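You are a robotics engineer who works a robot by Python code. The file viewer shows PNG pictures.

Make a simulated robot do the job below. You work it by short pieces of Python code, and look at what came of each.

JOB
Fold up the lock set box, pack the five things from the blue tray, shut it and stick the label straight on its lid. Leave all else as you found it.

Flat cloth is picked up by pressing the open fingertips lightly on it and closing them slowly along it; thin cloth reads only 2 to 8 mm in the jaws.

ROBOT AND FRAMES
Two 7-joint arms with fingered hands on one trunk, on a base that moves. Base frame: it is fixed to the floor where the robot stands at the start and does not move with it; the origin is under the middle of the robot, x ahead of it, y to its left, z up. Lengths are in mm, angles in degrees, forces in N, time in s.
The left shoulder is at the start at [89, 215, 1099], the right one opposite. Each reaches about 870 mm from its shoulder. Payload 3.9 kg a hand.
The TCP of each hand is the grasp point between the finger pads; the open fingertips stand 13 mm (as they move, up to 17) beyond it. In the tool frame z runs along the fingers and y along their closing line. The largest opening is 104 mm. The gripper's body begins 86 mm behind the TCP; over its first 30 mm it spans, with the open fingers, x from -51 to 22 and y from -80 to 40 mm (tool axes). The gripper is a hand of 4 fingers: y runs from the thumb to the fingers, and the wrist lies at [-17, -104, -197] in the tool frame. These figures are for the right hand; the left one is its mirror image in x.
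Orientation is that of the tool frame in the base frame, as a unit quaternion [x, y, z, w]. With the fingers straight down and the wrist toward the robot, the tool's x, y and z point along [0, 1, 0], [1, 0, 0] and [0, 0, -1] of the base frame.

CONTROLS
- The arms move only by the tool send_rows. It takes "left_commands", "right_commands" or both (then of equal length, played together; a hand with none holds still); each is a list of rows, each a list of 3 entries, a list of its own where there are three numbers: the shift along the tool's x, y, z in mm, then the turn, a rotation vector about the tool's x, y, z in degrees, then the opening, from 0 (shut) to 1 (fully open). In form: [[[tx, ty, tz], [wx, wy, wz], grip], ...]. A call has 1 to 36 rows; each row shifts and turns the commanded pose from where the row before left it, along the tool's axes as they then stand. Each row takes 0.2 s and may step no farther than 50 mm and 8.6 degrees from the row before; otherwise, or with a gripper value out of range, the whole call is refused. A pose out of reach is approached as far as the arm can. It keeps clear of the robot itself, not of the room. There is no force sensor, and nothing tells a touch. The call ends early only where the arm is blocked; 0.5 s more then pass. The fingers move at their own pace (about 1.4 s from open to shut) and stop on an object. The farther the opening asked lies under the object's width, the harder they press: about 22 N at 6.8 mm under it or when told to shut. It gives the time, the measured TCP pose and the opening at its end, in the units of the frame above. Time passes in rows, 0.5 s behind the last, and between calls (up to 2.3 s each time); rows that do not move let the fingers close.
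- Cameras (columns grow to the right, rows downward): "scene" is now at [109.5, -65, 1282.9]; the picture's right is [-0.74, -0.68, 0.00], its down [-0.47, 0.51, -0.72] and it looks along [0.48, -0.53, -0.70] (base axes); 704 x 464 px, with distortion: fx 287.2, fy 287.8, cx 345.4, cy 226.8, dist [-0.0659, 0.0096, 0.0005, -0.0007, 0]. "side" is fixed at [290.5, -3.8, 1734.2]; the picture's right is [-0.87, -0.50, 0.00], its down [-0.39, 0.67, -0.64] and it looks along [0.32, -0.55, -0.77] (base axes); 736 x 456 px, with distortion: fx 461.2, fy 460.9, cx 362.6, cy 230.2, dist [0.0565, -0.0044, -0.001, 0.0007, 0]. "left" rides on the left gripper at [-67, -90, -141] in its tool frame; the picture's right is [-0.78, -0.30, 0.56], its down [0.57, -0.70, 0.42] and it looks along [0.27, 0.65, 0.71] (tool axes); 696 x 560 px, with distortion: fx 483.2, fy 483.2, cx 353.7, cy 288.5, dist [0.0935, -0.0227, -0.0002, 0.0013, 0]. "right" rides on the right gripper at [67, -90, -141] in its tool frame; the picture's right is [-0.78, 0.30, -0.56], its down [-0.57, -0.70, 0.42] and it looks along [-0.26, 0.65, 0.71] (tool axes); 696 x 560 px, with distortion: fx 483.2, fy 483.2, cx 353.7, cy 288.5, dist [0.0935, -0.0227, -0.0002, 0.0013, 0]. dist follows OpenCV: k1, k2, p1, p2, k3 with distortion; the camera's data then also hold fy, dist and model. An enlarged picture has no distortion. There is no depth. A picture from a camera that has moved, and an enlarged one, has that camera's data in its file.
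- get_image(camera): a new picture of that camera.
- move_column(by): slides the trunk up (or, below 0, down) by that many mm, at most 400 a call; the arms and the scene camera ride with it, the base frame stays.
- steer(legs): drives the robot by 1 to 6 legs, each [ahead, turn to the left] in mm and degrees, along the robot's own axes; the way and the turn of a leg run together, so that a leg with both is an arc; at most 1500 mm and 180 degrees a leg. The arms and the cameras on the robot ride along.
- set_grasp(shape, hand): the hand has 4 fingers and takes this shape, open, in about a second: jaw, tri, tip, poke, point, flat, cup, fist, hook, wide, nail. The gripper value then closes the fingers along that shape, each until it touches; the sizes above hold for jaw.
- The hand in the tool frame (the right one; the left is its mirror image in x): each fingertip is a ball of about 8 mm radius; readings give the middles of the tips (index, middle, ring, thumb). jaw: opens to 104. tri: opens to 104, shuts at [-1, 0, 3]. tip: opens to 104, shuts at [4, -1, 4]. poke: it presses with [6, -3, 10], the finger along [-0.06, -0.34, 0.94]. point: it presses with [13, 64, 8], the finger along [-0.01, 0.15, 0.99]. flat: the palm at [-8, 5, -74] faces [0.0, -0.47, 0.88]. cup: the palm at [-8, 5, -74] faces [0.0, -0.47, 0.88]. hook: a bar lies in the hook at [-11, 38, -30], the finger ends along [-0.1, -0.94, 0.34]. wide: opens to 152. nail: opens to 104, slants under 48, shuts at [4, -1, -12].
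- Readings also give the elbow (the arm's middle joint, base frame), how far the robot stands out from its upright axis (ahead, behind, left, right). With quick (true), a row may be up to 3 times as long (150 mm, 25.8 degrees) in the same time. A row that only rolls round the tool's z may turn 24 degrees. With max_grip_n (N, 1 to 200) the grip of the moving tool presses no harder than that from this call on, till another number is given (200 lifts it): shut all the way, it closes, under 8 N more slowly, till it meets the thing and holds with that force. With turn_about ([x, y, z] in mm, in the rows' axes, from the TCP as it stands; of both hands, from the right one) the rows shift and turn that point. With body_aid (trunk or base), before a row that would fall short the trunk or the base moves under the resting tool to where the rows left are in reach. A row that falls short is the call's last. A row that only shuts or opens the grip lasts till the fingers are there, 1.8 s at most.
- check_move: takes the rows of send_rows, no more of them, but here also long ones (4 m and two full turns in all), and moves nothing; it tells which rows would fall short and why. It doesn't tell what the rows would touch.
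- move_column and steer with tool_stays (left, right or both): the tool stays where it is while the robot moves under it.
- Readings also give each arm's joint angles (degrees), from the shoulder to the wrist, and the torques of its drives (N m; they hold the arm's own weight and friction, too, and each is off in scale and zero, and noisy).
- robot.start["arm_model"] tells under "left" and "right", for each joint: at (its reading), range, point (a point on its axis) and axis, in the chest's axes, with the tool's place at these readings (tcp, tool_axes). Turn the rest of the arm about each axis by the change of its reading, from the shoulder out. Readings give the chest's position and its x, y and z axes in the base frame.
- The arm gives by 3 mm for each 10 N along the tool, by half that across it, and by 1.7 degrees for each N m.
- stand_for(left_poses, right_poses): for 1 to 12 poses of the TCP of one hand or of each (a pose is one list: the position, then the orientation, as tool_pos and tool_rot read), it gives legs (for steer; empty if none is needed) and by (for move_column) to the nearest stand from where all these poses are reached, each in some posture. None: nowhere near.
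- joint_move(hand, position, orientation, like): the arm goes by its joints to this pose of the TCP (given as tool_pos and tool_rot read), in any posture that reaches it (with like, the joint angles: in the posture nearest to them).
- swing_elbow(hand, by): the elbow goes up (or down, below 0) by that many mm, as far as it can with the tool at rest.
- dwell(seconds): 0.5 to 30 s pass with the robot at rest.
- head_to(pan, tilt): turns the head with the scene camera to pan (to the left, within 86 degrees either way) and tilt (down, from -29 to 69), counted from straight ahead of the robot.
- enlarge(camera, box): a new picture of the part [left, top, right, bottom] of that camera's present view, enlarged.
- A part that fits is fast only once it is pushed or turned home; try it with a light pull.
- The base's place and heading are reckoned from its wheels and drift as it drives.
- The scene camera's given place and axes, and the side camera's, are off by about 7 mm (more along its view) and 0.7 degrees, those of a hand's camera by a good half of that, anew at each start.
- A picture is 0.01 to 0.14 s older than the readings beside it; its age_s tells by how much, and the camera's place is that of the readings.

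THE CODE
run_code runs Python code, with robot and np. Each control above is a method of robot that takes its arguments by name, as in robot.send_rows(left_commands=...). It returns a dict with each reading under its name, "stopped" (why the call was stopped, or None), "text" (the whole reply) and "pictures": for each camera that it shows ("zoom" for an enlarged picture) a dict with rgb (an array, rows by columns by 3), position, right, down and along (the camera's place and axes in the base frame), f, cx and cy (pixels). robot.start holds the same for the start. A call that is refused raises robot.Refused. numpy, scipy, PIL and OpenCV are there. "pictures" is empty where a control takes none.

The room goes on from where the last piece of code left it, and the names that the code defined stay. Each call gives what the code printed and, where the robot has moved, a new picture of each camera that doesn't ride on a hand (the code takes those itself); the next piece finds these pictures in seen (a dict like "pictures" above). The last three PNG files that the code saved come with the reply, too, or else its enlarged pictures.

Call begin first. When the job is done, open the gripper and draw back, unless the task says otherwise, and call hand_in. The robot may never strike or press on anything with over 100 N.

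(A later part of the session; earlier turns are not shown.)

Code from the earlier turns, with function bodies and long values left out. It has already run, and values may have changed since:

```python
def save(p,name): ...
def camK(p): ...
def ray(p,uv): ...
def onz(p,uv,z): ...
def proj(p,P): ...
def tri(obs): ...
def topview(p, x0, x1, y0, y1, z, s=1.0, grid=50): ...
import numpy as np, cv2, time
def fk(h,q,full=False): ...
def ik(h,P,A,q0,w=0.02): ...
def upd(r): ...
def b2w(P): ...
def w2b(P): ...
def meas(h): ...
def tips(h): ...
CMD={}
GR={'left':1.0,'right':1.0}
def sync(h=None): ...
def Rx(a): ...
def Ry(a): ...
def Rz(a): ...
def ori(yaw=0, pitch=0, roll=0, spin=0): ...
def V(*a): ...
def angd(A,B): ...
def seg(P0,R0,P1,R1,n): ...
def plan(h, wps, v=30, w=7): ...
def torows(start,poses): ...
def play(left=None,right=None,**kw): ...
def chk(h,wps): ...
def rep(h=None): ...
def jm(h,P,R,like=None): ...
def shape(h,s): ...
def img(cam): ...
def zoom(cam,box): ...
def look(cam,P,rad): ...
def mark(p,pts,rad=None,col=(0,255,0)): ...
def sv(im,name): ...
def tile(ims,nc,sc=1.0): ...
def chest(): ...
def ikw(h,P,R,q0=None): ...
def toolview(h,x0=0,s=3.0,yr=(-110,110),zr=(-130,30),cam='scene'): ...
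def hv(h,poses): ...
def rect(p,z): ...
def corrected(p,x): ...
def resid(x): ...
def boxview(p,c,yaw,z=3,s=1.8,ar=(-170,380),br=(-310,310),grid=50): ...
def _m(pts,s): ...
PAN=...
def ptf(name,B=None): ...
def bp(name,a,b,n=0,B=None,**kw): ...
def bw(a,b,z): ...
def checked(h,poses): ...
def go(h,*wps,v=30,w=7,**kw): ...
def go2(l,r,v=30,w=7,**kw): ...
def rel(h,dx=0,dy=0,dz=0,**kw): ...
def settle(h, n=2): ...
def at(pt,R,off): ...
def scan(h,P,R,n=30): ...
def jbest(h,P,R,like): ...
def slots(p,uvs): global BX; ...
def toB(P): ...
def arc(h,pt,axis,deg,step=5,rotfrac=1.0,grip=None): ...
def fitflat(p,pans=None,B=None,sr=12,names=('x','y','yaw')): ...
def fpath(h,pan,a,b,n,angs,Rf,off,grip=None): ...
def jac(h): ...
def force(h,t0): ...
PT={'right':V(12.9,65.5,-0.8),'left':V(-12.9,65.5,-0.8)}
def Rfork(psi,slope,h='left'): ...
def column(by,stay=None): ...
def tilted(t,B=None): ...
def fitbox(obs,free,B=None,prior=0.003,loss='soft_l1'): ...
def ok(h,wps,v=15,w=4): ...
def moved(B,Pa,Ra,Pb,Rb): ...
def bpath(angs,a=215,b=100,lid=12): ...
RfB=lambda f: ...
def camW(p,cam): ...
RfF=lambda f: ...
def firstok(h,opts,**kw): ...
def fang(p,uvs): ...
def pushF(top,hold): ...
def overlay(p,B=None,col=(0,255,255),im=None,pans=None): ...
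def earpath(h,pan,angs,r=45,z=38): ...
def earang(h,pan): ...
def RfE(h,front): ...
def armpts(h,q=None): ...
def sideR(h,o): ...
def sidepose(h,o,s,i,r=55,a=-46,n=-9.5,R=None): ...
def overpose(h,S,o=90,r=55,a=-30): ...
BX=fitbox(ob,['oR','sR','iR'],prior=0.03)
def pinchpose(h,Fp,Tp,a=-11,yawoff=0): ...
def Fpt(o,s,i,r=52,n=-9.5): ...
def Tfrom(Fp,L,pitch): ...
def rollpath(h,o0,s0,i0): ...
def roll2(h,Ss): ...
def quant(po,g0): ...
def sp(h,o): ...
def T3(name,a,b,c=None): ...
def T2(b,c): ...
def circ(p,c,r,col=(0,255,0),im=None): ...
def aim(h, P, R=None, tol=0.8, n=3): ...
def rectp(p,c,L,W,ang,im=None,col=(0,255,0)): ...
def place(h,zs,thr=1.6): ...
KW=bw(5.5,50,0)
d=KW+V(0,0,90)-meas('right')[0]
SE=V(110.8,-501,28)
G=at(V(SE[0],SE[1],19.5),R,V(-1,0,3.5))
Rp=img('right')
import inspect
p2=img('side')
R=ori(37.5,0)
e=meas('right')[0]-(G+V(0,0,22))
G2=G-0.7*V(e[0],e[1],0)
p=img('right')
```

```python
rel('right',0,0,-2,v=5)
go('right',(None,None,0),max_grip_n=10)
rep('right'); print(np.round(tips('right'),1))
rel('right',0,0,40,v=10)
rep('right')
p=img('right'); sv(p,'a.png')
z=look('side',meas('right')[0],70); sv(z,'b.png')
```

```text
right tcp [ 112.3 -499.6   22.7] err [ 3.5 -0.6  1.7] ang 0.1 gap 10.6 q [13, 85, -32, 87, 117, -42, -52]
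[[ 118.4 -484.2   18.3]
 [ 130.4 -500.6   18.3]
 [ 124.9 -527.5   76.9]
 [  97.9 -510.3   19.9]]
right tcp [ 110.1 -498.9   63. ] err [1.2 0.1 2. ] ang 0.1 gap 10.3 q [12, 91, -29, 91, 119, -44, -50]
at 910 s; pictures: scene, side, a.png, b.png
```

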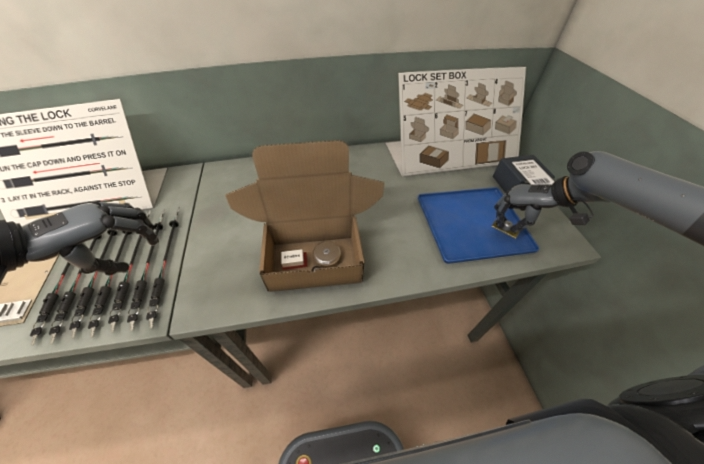

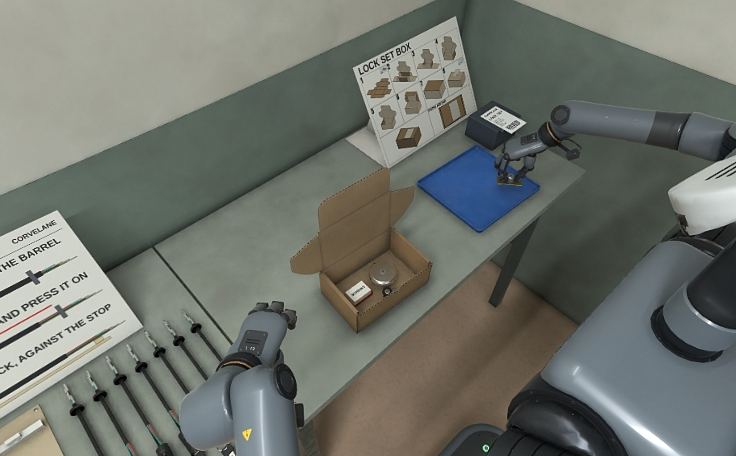

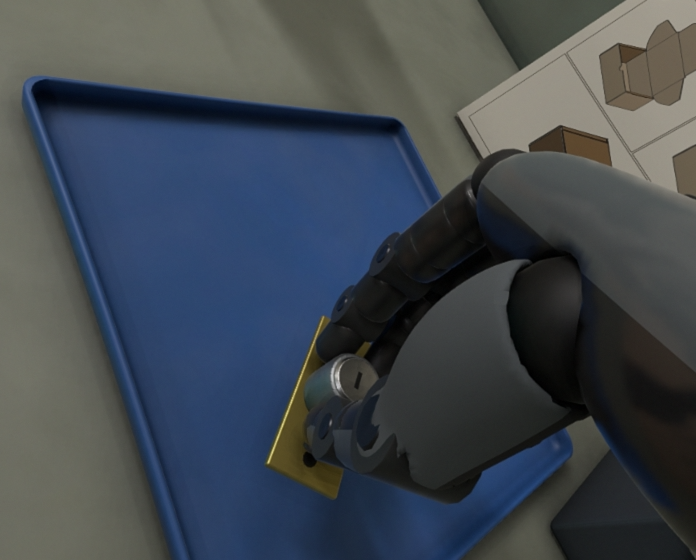

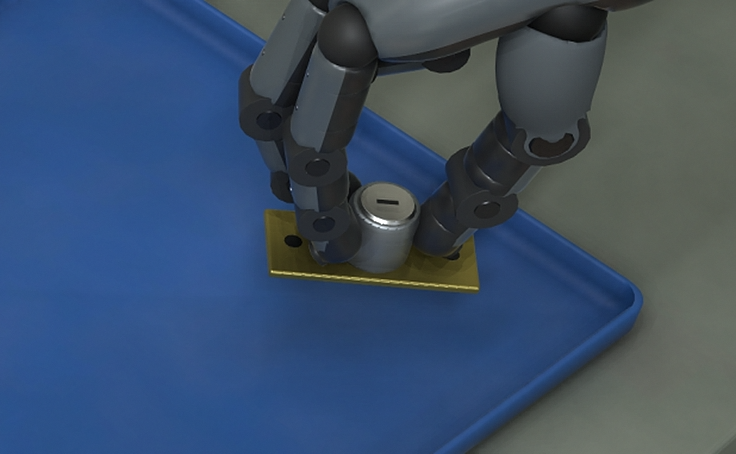

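```python
go('right',(V(105,-490,135),None,None),v=25)
Rp=ori(BX['yaw']+90,0)
P=bw(-36,44,0)
go('right',(V(90,-255,135),ori(65,0),None),v=25)
T=at(V(P[0],P[1],130),Rp,V(-1,0,3.5))
print(T, chk('right',T,Rp) if False else '')
go('right',(T,Rp,None),v=25)
rep('right')
p=img('right'); sv(p,'a.png')
z=look('side',bw(0,0,60),150); sv(z,'b.png')
z=look('scene',bw(0,0,60),150); sv(z,'c.png')
```

```text
[ 92.9  34.9 133.5] 
right tcp [ 95.4  35.4 136.7] err [2.6 0.5 3.2] ang 0.4 gap 10.5 q [56, 43, -56, 112, 81, -64, -16]
at 916 s; pictures: scene, side, a.png, b.png, c.png
```

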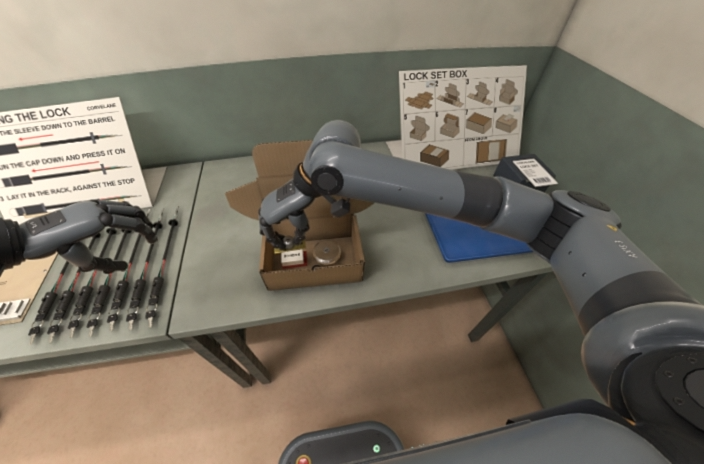

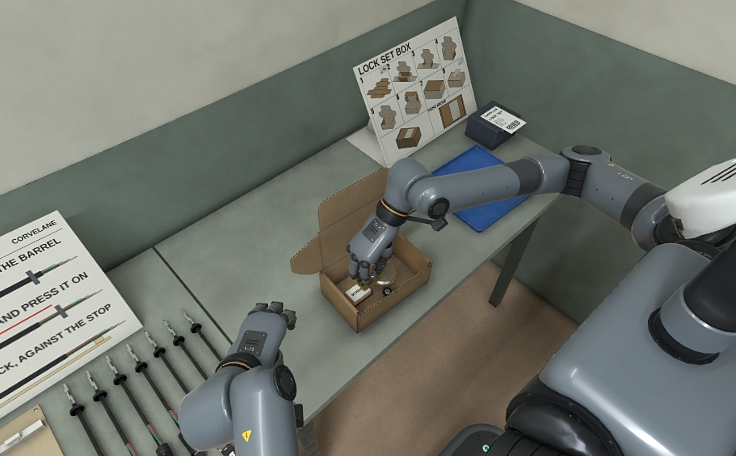

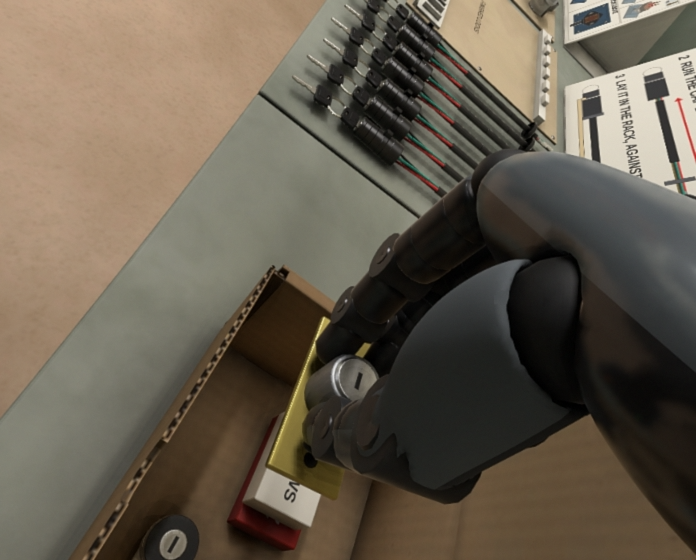

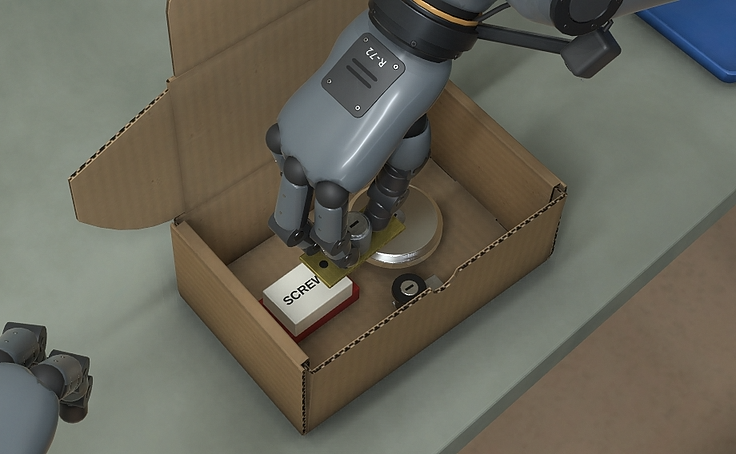

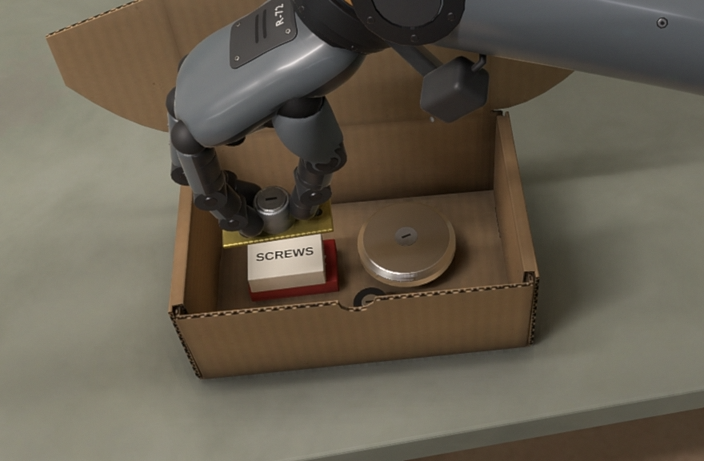

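```python
p=img('right'); zs=look('side',bw(0,0,60),150)
zt=meas('right')[0][2]-22.7+6
print('plate top z',zt)
for uv in [(268,464),(335,499),(324,316)]:
    print('plate R',np.round(toB(onz(p,uv,zt)),1))
for uv in [(301,262),(332,287),(407,222)]:
    print('plate S',np.round(toB(onz(zs,uv,zt)),1))
print('side lock',np.round(toB(onz(p,(173,545),28)),1),np.round(toB(onz(zs,(409,288),28)),1))
for uv in [(229,521),(293,549),(277,417)]:
    print('red',np.round(toB(onz(p,uv,18)),1))
for uv in [(298,335),(359,288),(263,296)]:
    print('redS',np.round(toB(onz(zs,uv,18)),1))
for uv in [(246,502),(310,527)]:
    print('white',np.round(toB(onz(p,uv,36)),1))
for uv in [(275,267),(100,545)]:
    print('front top',np.round(toB(onz(p,uv,85)),1))
print(np.round([toB(t) for t in tips('right')],1))
```

```text
plate top z 119.9579908435541
plate R [-42.4  11.8 120. ]
plate R [-14.6  13.1 120. ]
plate R [-46.   75.3 120. ]
plate S [-24.   76.2 120. ]
plate S [-49.5  73.1 120. ]
plate S [-42.6   7.1 120. ]
side lock [-35.2  -4.7  28. ] [-38.3  -4.4  28. ]
red [-13.   15.7  18. ]
red [25.1 18.3 18. ]
red [-12.8  73.8  18. ]
redS [-14.8  71.6  18. ]
redS [-12.6  17.   18. ]
redS [23.3 70.8 18. ]
white [-15.1  21.8  36. ]
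white [21.4 26.1 36. ]
front top [-68.7 109.5  85. ]
front top [-70.4 -22.   85. ]
[[-42.9  58.7 132.2]
 [-22.6  58.3 132.3]
 [ -4.8  40.2 202.1]
 [-34.6  27.3 133.7]]
at 916 s; pictures: 1134_zoom.png
```

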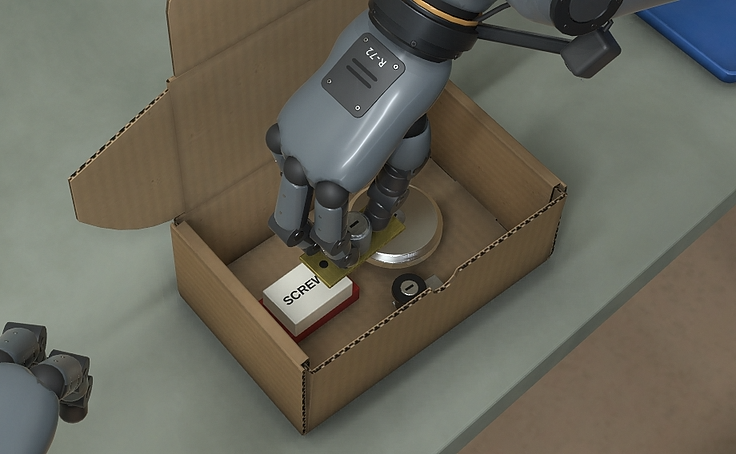

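```python
print(toB(meas('right')[0]))
Rp=ori(BX['yaw']+90-3.5,0)
T=bw(-39,45.5,100)
aim('right',T,Rp)
print(toB(meas('right')[0]))
c=CMD['right'][0].copy() if isinstance(CMD['right'],(tuple,list)) else None
print(c)
r=place('right',[75,55,40,30,25,22,20])
print(r); rep('right'); print(toB(meas('right')[0]))
p=img('right'); sv(p,'a.png')
z=look('side',bw(0,0,60),150); sv(z,'b.png')
```

```text
[-34.5  44.6 136.7]
aim [-0.   0.3 -0.4]
[-39.1  45.8  99.6]
[89.1 38.  98.2]
75 76.2; 55 56.3; 40 41.4; 30 30.5; 25 26.7; 22 25.7; 20 21.3; 
None
right tcp [91.1 38.3 21.3] err [2.  0.3 1.3] ang 0.3 gap 10.9 q [47, 39, -64, 105, 69, -54, -18]
[-39.   47.3  21.3]
at 926 s; pictures: scene, side, a.png, b.png
```

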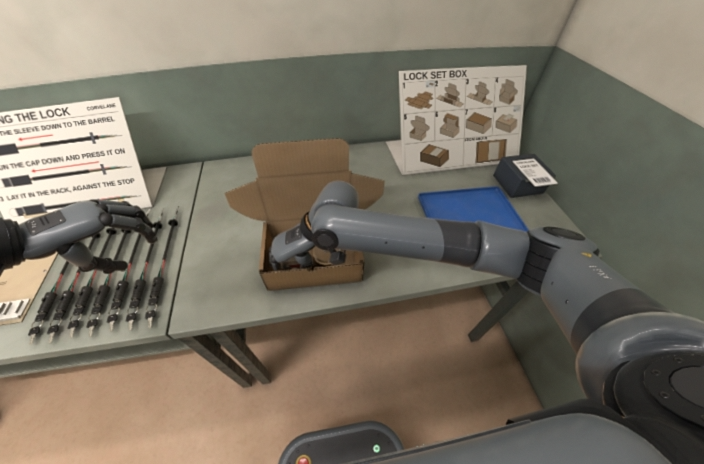

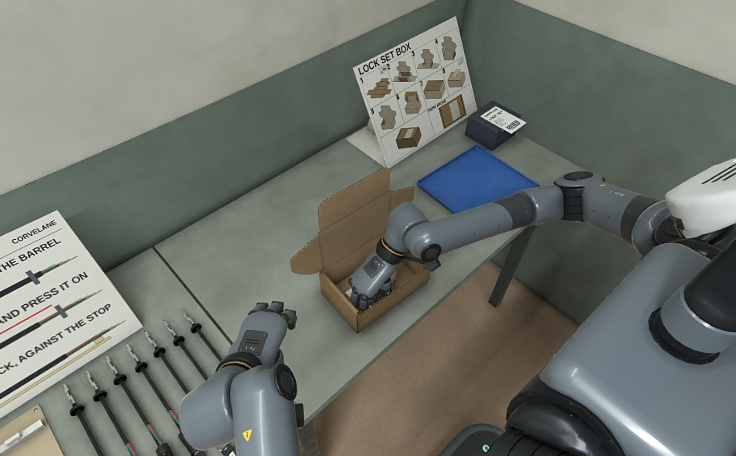

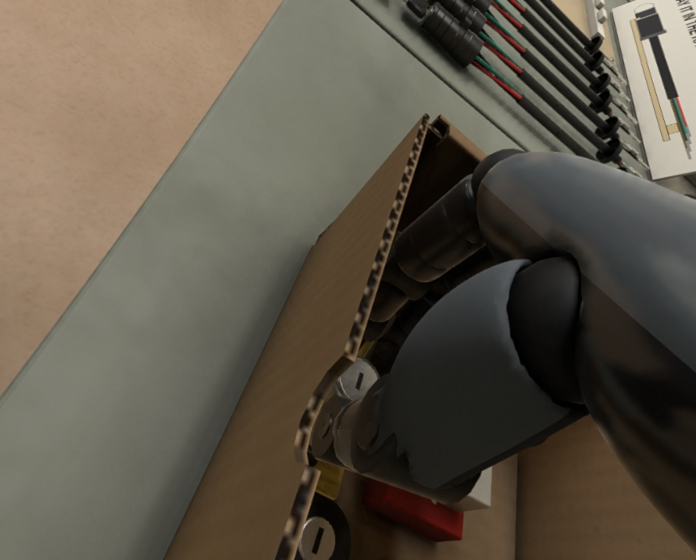

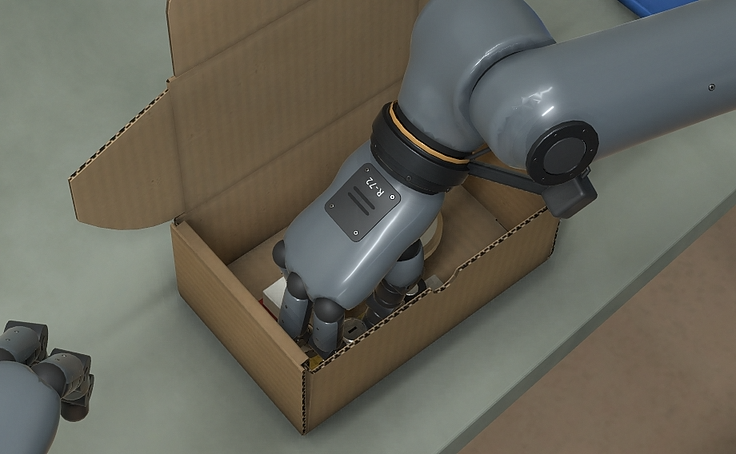

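```python
go('right',(None,None,0.27),max_grip_n=200)
rep('right')
rel('right',0,0,40,v=10)
rel('right',0,0,90,v=25)
rel('right',-20,-130,20,v=30)
p=img('right'); sv(p,'a.png')
z=look('side',bw(0,0,60),150); sv(z,'b.png')
z=look('scene',bw(0,0,60),150); sv(z,'c.png')
```

```text
right tcp [91.  37.8 21.5] err [ 1.9 -0.2  1.5] ang 0.2 gap 28.0 q [47, 39, -64, 105, 69, -54, -18]
at 932 s; pictures: scene, side, a.png, b.png, c.png
```

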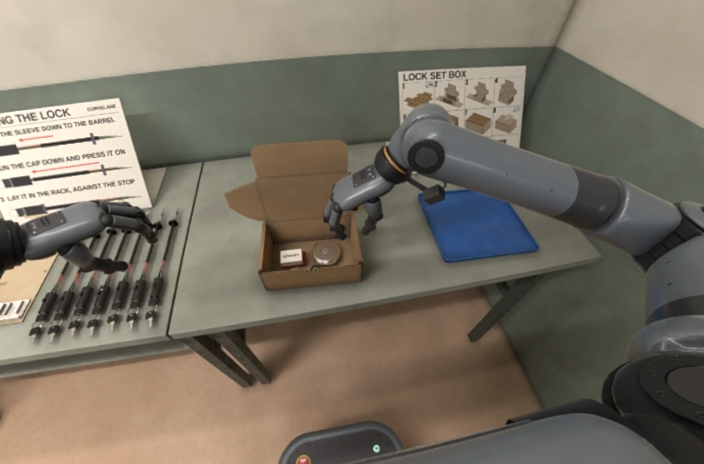

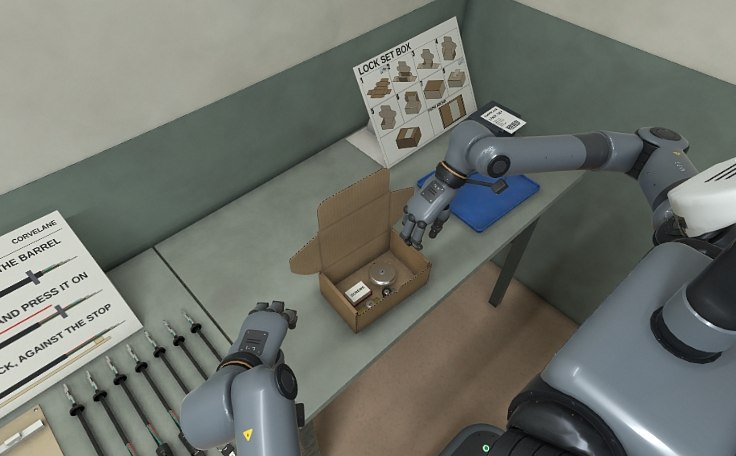

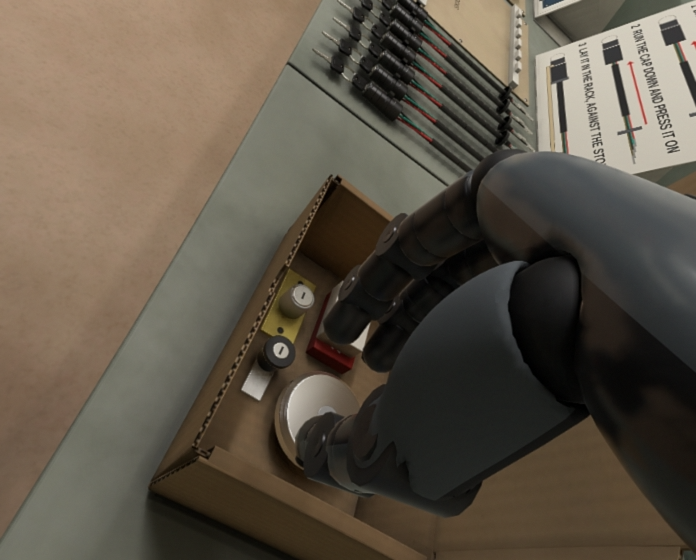

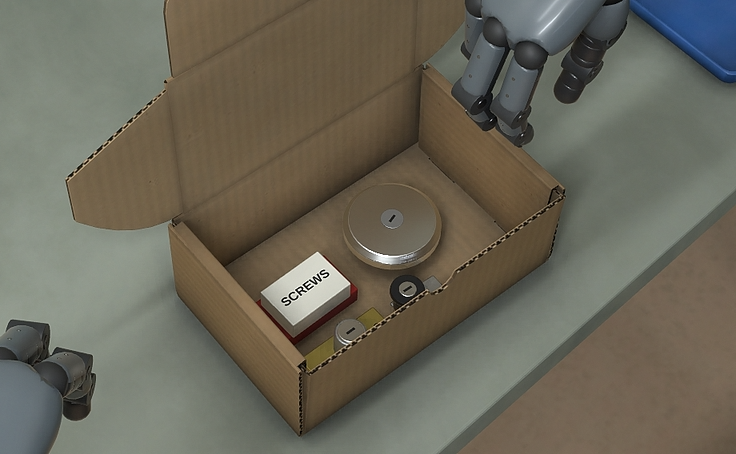

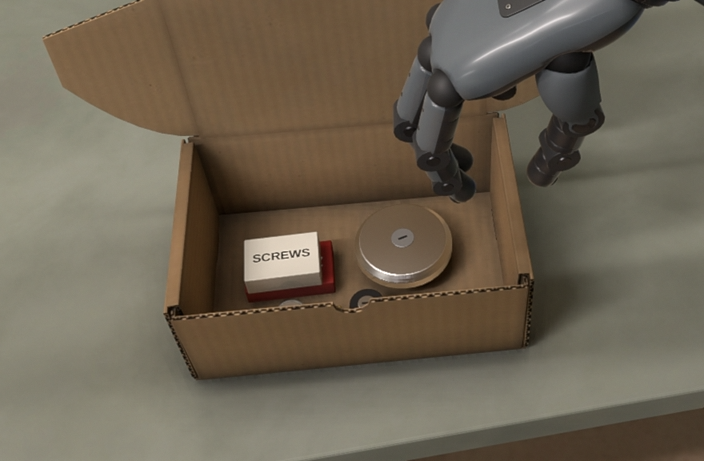

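```python
go('right',(V(60,-330,200),ori(60,25),None),v=35)
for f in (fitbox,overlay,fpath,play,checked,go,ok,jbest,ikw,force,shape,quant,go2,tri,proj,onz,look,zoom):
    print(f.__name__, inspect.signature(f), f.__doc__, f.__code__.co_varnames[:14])
for k,v in PAN.items():
    if k in('eBL','dL','dR','tuck','lid','B','F'): print(k,v)
z1=look('side',bw(30,0,130),230); z2=look('scene',bw(30,0,130),230)
pn=['floor','F','B','lid','tuck','dL','dR','oL','oR']
sv(overlay(z1,BX,pans=pn),'a.png'); sv(overlay(z2,BX,pans=pn),'b.png')
```

```text
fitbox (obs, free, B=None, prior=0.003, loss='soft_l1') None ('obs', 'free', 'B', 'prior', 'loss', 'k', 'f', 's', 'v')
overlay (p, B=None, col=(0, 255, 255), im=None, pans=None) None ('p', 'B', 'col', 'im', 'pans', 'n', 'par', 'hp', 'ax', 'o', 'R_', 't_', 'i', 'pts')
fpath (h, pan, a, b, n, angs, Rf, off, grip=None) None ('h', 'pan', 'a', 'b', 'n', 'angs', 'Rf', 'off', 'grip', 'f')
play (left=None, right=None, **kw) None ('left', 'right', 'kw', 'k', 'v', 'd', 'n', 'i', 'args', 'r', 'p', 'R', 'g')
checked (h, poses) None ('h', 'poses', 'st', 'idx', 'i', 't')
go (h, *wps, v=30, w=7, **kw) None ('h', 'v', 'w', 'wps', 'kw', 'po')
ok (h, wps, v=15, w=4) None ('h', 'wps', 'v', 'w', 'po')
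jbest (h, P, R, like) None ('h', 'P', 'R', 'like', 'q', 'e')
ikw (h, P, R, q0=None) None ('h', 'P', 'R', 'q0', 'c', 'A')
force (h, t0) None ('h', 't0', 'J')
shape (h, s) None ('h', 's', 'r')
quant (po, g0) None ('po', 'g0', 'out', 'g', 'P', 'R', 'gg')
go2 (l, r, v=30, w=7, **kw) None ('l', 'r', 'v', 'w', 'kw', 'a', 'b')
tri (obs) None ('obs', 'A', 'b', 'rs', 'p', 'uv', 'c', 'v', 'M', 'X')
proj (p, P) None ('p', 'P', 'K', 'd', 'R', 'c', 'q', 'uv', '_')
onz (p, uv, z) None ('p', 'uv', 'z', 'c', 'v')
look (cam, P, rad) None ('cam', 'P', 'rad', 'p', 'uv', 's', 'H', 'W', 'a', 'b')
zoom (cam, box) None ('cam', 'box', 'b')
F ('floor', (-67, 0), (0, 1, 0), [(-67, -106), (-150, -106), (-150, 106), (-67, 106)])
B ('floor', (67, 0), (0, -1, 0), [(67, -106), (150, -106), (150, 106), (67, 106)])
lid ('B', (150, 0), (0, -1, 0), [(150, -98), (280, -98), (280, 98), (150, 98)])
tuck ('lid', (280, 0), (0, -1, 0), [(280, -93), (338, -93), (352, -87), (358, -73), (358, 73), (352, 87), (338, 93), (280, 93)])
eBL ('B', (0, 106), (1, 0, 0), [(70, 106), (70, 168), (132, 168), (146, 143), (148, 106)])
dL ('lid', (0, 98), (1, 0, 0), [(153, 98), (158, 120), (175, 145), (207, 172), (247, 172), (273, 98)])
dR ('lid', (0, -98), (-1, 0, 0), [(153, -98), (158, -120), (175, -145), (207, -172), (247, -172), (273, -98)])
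at 934 s; pictures: scene, side, a.png, b.png
```

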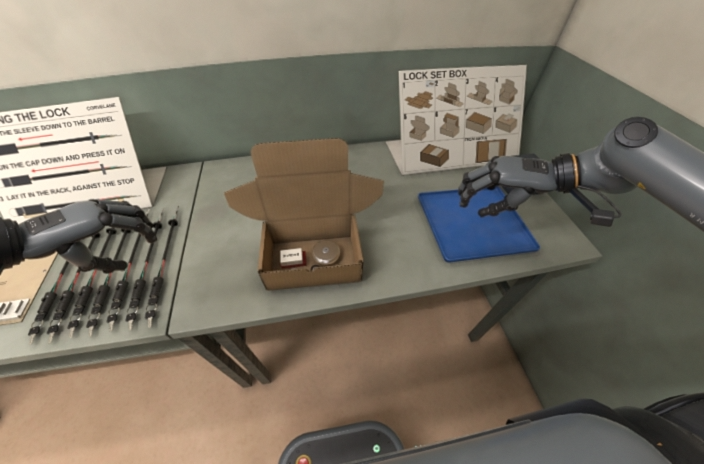

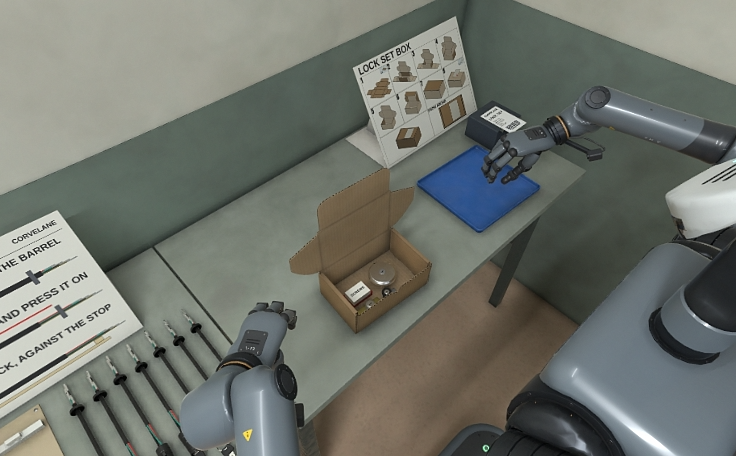

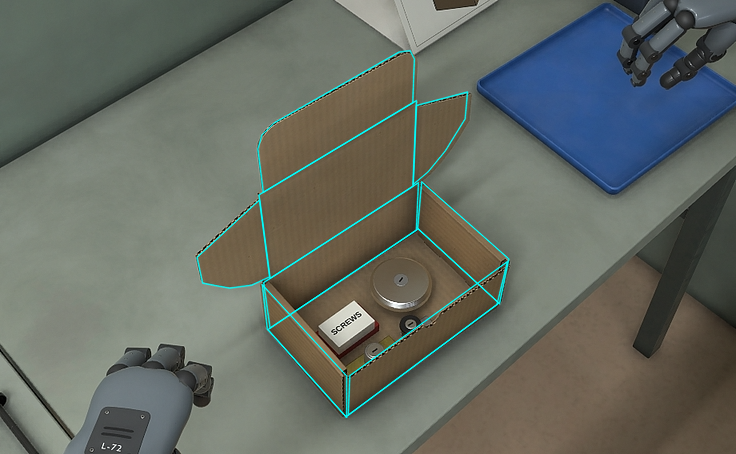

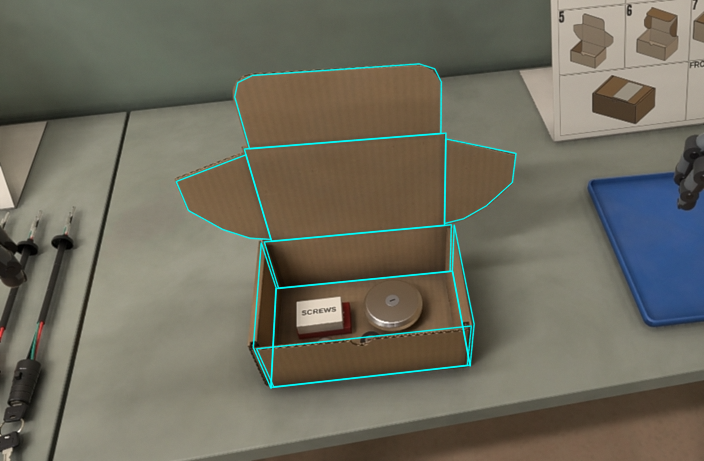

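```python
BX.update(y=-9.2,yaw=-2.6)
shape('left','tri')
Rl=ori(BX['yaw'],0)
H=bp('F',-128,52,0)
print(H,toB(H))
print(ok('left',[(V(50,180,170),ori(-25,5),0.35),(H+V(0,0,60),Rl,0.35),(H,Rl,0.35)]))
go('left',(V(50,180,170),ori(-25,5),0.35),(H+V(0,0,55),Rl,0.35),v=30)
rep('left')
p=img('left'); sv(overlay(p,BX,pans=pn),'a.png')
```

```text
[61.3 45.9 62.5] [-68.6  52.   62.5]
left hand would fall short: row 16, 17, 18, 19, 20, 21, 22 (row 16: joint 1, 2 at its end (1 is at the shoulder); short by 16.0 mm and 2.0 degrees; another posture of the arm reaches the last pose; with body_aid the robot looks for a place from which the rows are in reach)
False
left hand would fall short: row 9, 10 (row 9: joint 1, 2 at its end (1 is at the shoulder); short by 20.0 mm and 3.0 degrees; another posture of the arm reaches the last pose; with body_aid the robot looks for a place from which the rows are in reach)
Traceback (most recent call last):
  File "code118", line 7, in <module>
    go('left',(V(50,180,170),ori(-25,5),0.35),(H+V(0,0,55),Rl,0.35),v=30)
    ~~^^^^^^^^^^^^^^^^^^^^^^^^^^^^^^^^^^^^^^^^^^^^^^^^^^^^^^^^^^^^^^^^^^^
RuntimeError: reach
at 935 s; pictures: scene, side
```

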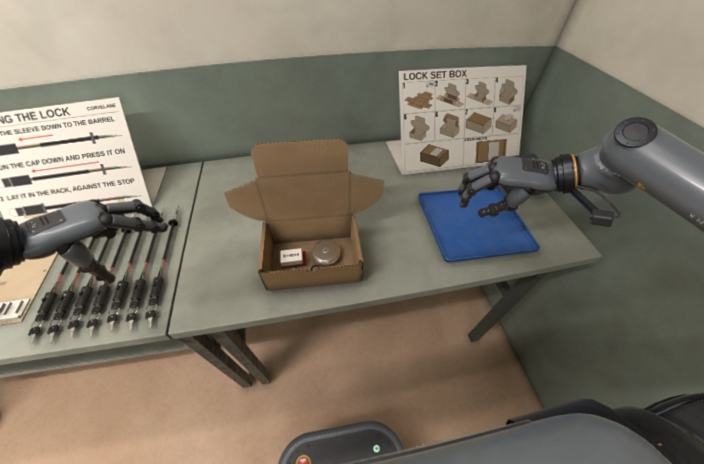

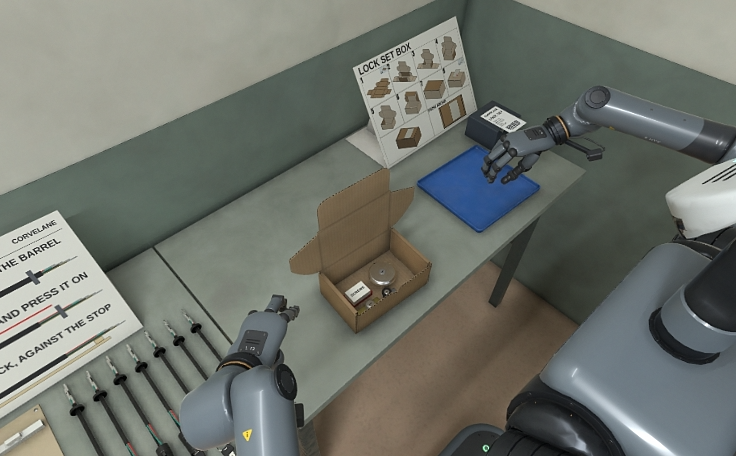

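```python
print(np.round(ori(0,0,30),2))
print(np.round(ori(0,0,0,30),2))
for nm,H,Rl in [('F roll+25',bp('F',-128,62,0),ori(BX['yaw'],0,25)),('F roll-25',bp('F',-128,62,0),ori(BX['yaw'],0,-25)),('F roll-40',bp('F',-128,62,0),ori(BX['yaw'],0,-40)),('F roll40',bp('F',-128,62,0),ori(BX['yaw'],0,40)),('side',bw(-11,105.5,55),ori(BX['yaw']-90,0))]:
    print(nm, np.round(Rl[:,2],2), ok('left',[(H+V(0,30,90),Rl,0.35),(H,Rl,0.35)]))
print(robot.start['arm_model']['left'])
```

```text
[[ 0.   1.   0. ]
 [ 0.9  0.   0.5]
 [ 0.5  0.  -0.9]]
[[ 0.5  0.9  0. ]
 [ 0.9 -0.5  0. ]
 [ 0.   0.  -1. ]]
left hand would fall short: row 13, 14, 15, 16, 17, 18, 19, 20, 21, 22, 23 (row 13: joint 1, 2 at its end (1 is at the shoulder); short by 3.0 mm and 1.0 degrees; another posture of the arm reaches the last pose; with body_aid the robot looks for a place from which the rows are in reach)
F roll+25 [ 0.   0.4 -0.9] False
left hand would fall short: row 18, 19, 20, 21 (row 18: joint 1, 2 at its end (1 is at the shoulder); short by 13.0 mm and 0.0 degrees; another posture of the arm reaches the last pose; with body_aid the robot looks for a place from which the rows are in reach)
F roll-25 [-0.  -0.4 -0.9] False
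left hand would fall short: row 9, 10, 11, 12, 13, 14, 15, 16, 17, 18, 19, 20, 21, 22 (row 9: joint 1 at its end (1 is at the shoulder); short by 12.0 mm and 3.0 degrees; another posture of the arm reaches the last pose; with body_aid the robot looks for a place from which the rows are in reach)
F roll-40 [-0.  -0.6 -0.8] False
left hand would fall short: row 7, 8, 9, 10, 11, 12, 13, 14, 15, 16, 17, 18 (row 7: joint 1, 4 at its end (1 is at the shoulder); short by 11.0 mm and 4.0 degrees; another posture of the arm reaches the last pose; with body_aid the robot looks for a place from which the rows are in reach)
F roll40 [ 0.   0.6 -0.8] False
side [ 0.  0. -1.] True
{'at': [110.82, 34.65, -62.63, 71.77, -104.12, 94.4, -120.66], 'range': [[-66.0, 170.0], [-23.0, 147.0], [-147.0, 147.0], [2.0, 144.0], [-164.0, 164.0], [-115.0, 115.0], [-172.0, 172.0]], 'point': [[69.9, 153.7, 0.1], [89.1, 215.0, 26.6], [166.4, 231.2, 62.4], [349.4, 240.2, 153.4], [413.1, 161.0, 202.9], [454.3, -69.2, 256.1], [487.5, -69.2, 212.2]], 'axis': [[0.0, -0.9554, -0.2954], [-0.3555, -0.2761, 0.893], [-0.8916, -0.1865, -0.4127], [0.4447, -0.1884, -0.8757], [-0.3602, 0.8575, -0.3674], [0.6868, 0.5103, 0.5177], [-0.6019, -0.0002, 0.7986]], 'slides': [False, False, False, False, False, False, False], 'tcp': [558.8, -86.0, 59.6], 'tool_axes': [[-0.0003, 1.0, 0.0], [1.0, 0.0003, 0.0001], [0.0001, -0.0001, -1.0]]}
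at 935 s; pictures: scene, side
```

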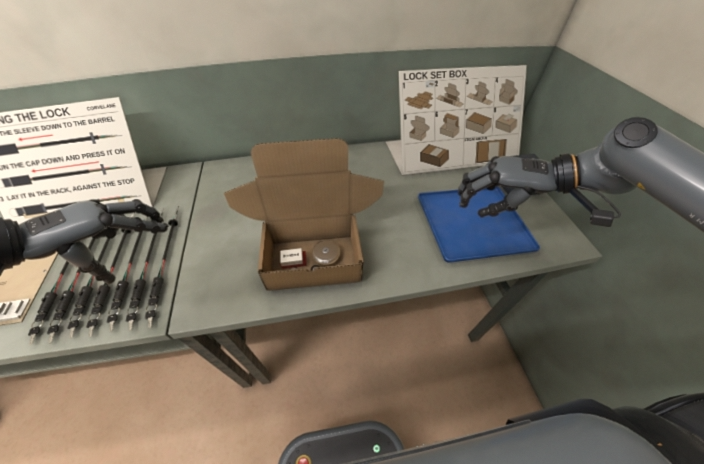

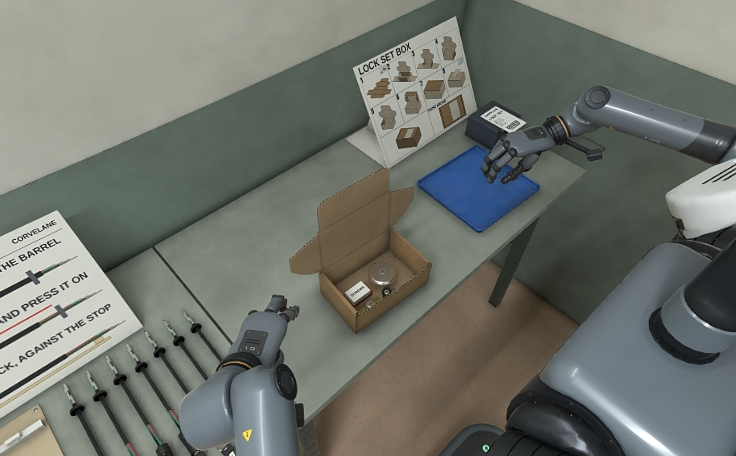

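```python
Rl=ori(BX['yaw']-90,0)
H=bw(-15,105.5,62)
go('left',(H+V(0,30,90),Rl,0.35),(H+V(0,0,50),Rl,0.35),v=30)
aim('left',H+V(0,0,45),Rl)
rel('left',0,0,-45,v=10)
rep('left'); print(np.round([toB(t) for t in tips('left')],1))
p=img('left'); sv(overlay(p,BX,pans=pn),'a.png')
shape('right','point')
print(PT)
```

```text
aim [ 0.1  1.2 -0.3]
left tcp [117.7  96.5  62.3] err [-0.  -1.2  2.4] ang 0.1 gap 35.2 q [40, 54, -46, 106, 91, -66, -46]
[[-23.6  79.9  58.4]
 [ -2.9  79.2  59.3]
 [ 15.2 111.8 117.2]
 [-15.1 132.1  58.9]]
{'right': array([12.9, 65.5, -0.8]), 'left': array([-12.9,  65.5,  -0.8])}
at 943 s; pictures: scene, side, a.png
```

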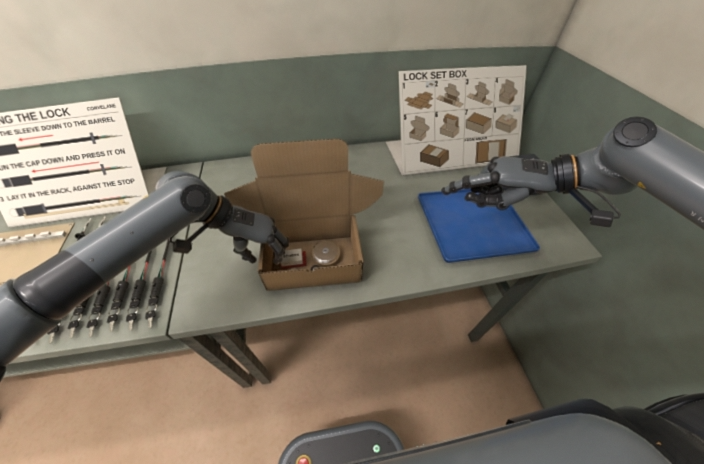

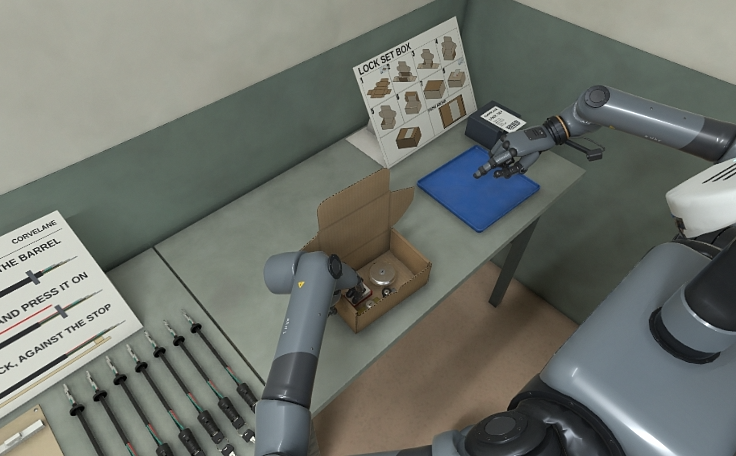

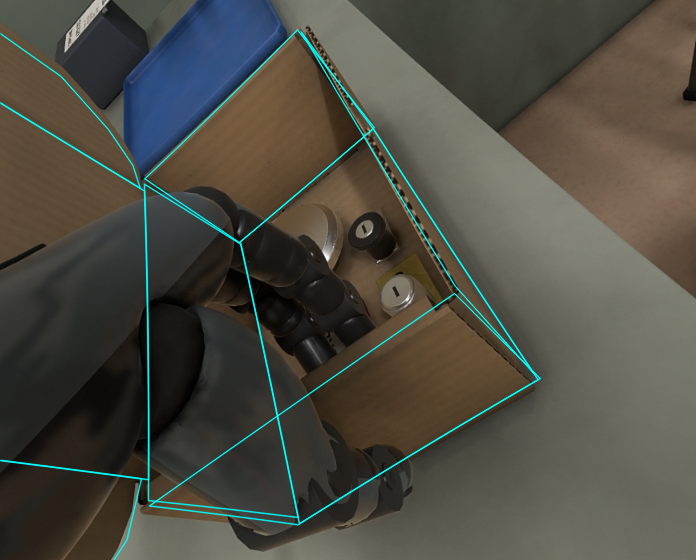

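```python
go('left',(None,None,0),max_grip_n=20)
rep('left'); print(np.round([toB(t) for t in tips('left')],1))
def dpose(h,th,lid=0,a=226,d=62,pitch=45,n=-9.5):
    s=-1 if h=='right' else 1
    pan='dR' if h=='right' else 'dL'
    B2=dict(BX); B2[pan]=th; B2['lid']=lid
    pt=bp(pan,a,s*(98+d),n,B=B2)
    yw=np.interp(th,[-30,40,80,130],[100,100,92,52])
    R=ori(BX['yaw']-s*yw,pitch)
    return (at(pt,R,PT[h]),R,GR[h])
P0,R0,g=dpose('right',-15)
print(GR, P0)
wps=[(P0+V(0,-70,40),R0,g),(P0,R0,g)]+[dpose('right',t) for t in range(0,131,10)]
print(ok('right',wps,v=30,w=7))
```

```text
left tcp [117.7  96.8  61. ] err [-0.  -0.8  1.1] ang 0.2 gap 3.6 q [40, 54, -46, 106, 91, -66, -46]
[[-21.3  98.9  57. ]
 [ -3.1  97.   57.1]
 [ 15.8 113.2 119.7]
 [-14.4 118.6  59.3]]
{'left': 0.0, 'right': 1.0} [ 236.8 -212.6  112.6]
right hand would fall short: row 7 (row 7: the arm is stretched; short by 25.0 mm and 6.0 degrees; another posture of the arm reaches the last pose; with body_aid the robot looks for a place from which the rows are in reach)
False
at 945 s; pictures: scene, side
```

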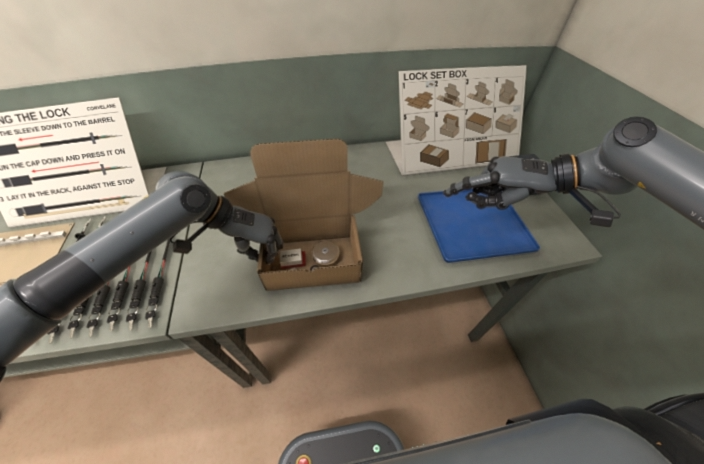

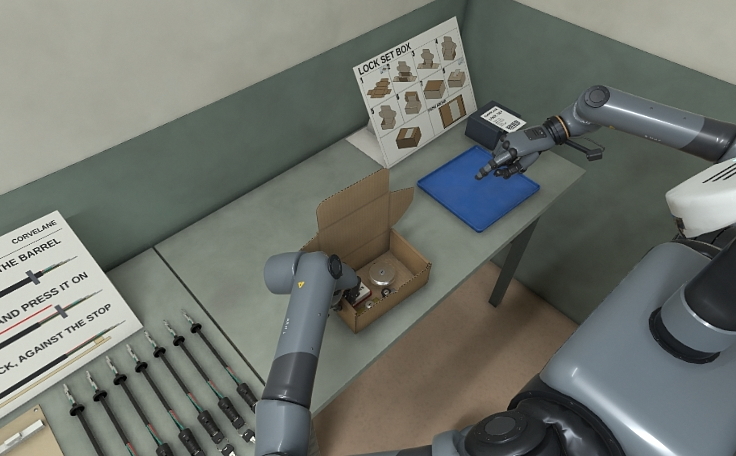

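```python
BX.update(y=-7.5)
def dpose(h,th,lid=0,a=226,d=62,pitch=40,n=-9.5,y0=84):
    s=-1 if h=='right' else 1
    pan='dR' if h=='right' else 'dL'
    B2=dict(BX); B2[pan]=th; B2['lid']=lid
    pt=bp(pan,a,s*(98+d),n,B=B2)
    yw=np.interp(th,[-30,0,40,80,130],[y0,y0,90,88,52])
    R=ori(BX['yaw']-s*yw,pitch)
    return (at(pt,R,PT[h]),R,GR[h])
for y0,pi in [(88,40),(84,40),(84,30),(78,40)]:
    P0,R0,g=dpose('right',-14,y0=y0,pitch=pi)
    wps=[(P0+V(-40,-100,60),R0,g),(P0+V(0,-50,20),R0,g),(P0,R0,g)]+[dpose('right',t,y0=y0,pitch=pi) for t in range(0,131,10)]
    print(y0,pi,ok('right',wps,v=30,w=7))
z1=look('side',bw(30,0,130),230); z2=look('scene',bw(30,0,130),230)
sv(overlay(z1,BX,pans=pn),'a.png'); sv(overlay(z2,BX,pans=pn),'b.png')
```

```text
88 40 True
84 40 True
84 30 True
78 40 True
at 945 s; pictures: scene, side, a.png, b.png
```

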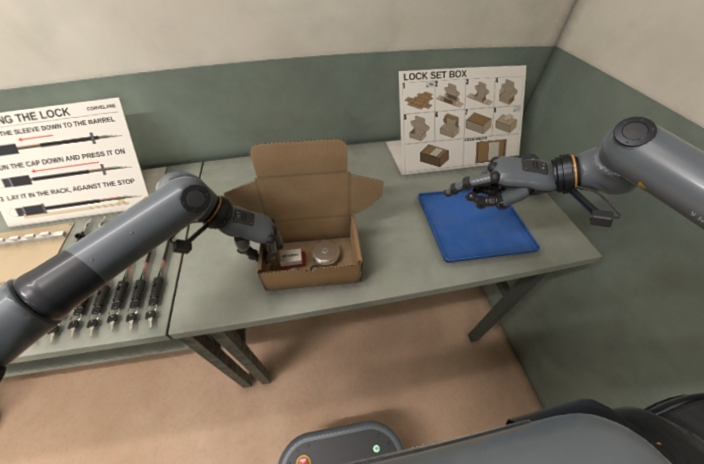

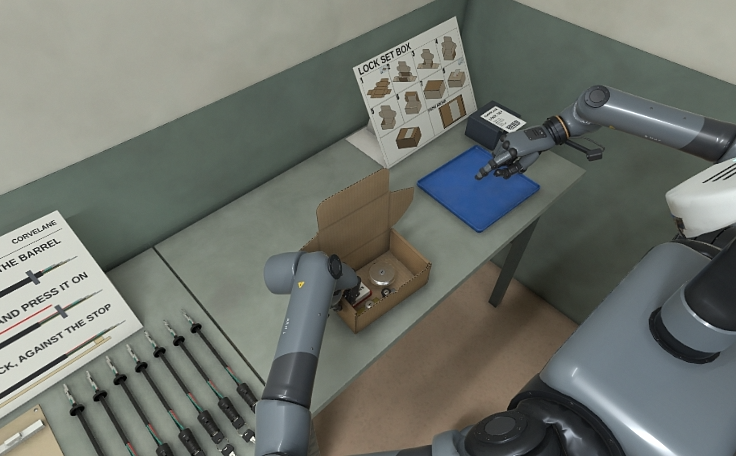

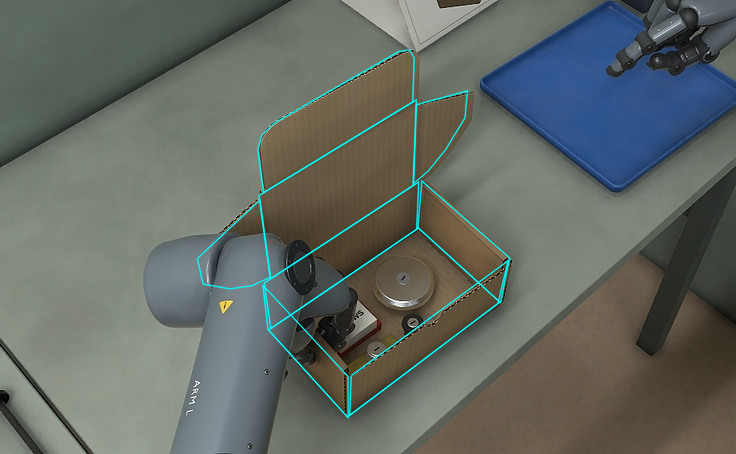

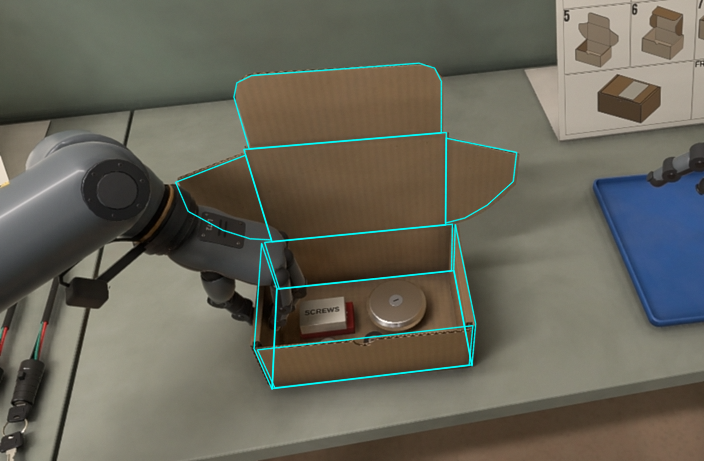

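```python
BX.update(y=-9.3)
P0,R0,g=dpose('right',-14,y0=88)
go('right',(P0+V(-40,-100,60),R0,g),(P0+V(0,-50,20),R0,g),v=30)
go('right',(P0,R0,g),v=12)
rep('right'); print(np.round(toB(tips('right')[0]),1))
z0=look('side',bw(30,-60,130),200)
go('right',*[dpose('right',t,y0=88) for t in range(-5,66,5)],v=10,w=4)
rep('right'); print(np.round(toB(tips('right')[0]),1))
z1=look('side',bw(30,-60,130),200); z2=look('scene',bw(30,-60,130),200)
B2=dict(BX,dR=65)
sv(z0,'c.png'); sv(overlay(z1,B2,pans=pn),'a.png'); sv(overlay(z2,B2,pans=pn),'b.png')
```

```text
right tcp [ 225.9 -220.5  118.7] err [-0.  -0.5  1.8] ang 0.2 gap 96.1 q [43, 42, -17, 54, 124, -87, -86]
[  96.6 -158.9  158.3]
right tcp [ 151.9 -193.8  121.3] err [ 0.5 -0.5  1.7] ang 0.3 gap 0.0 q [26, 51, -17, 83, 130, -76, -79]
[  21.4 -134.8  164.2]
at 952 s; pictures: scene, side, c.png, a.png, b.png
```

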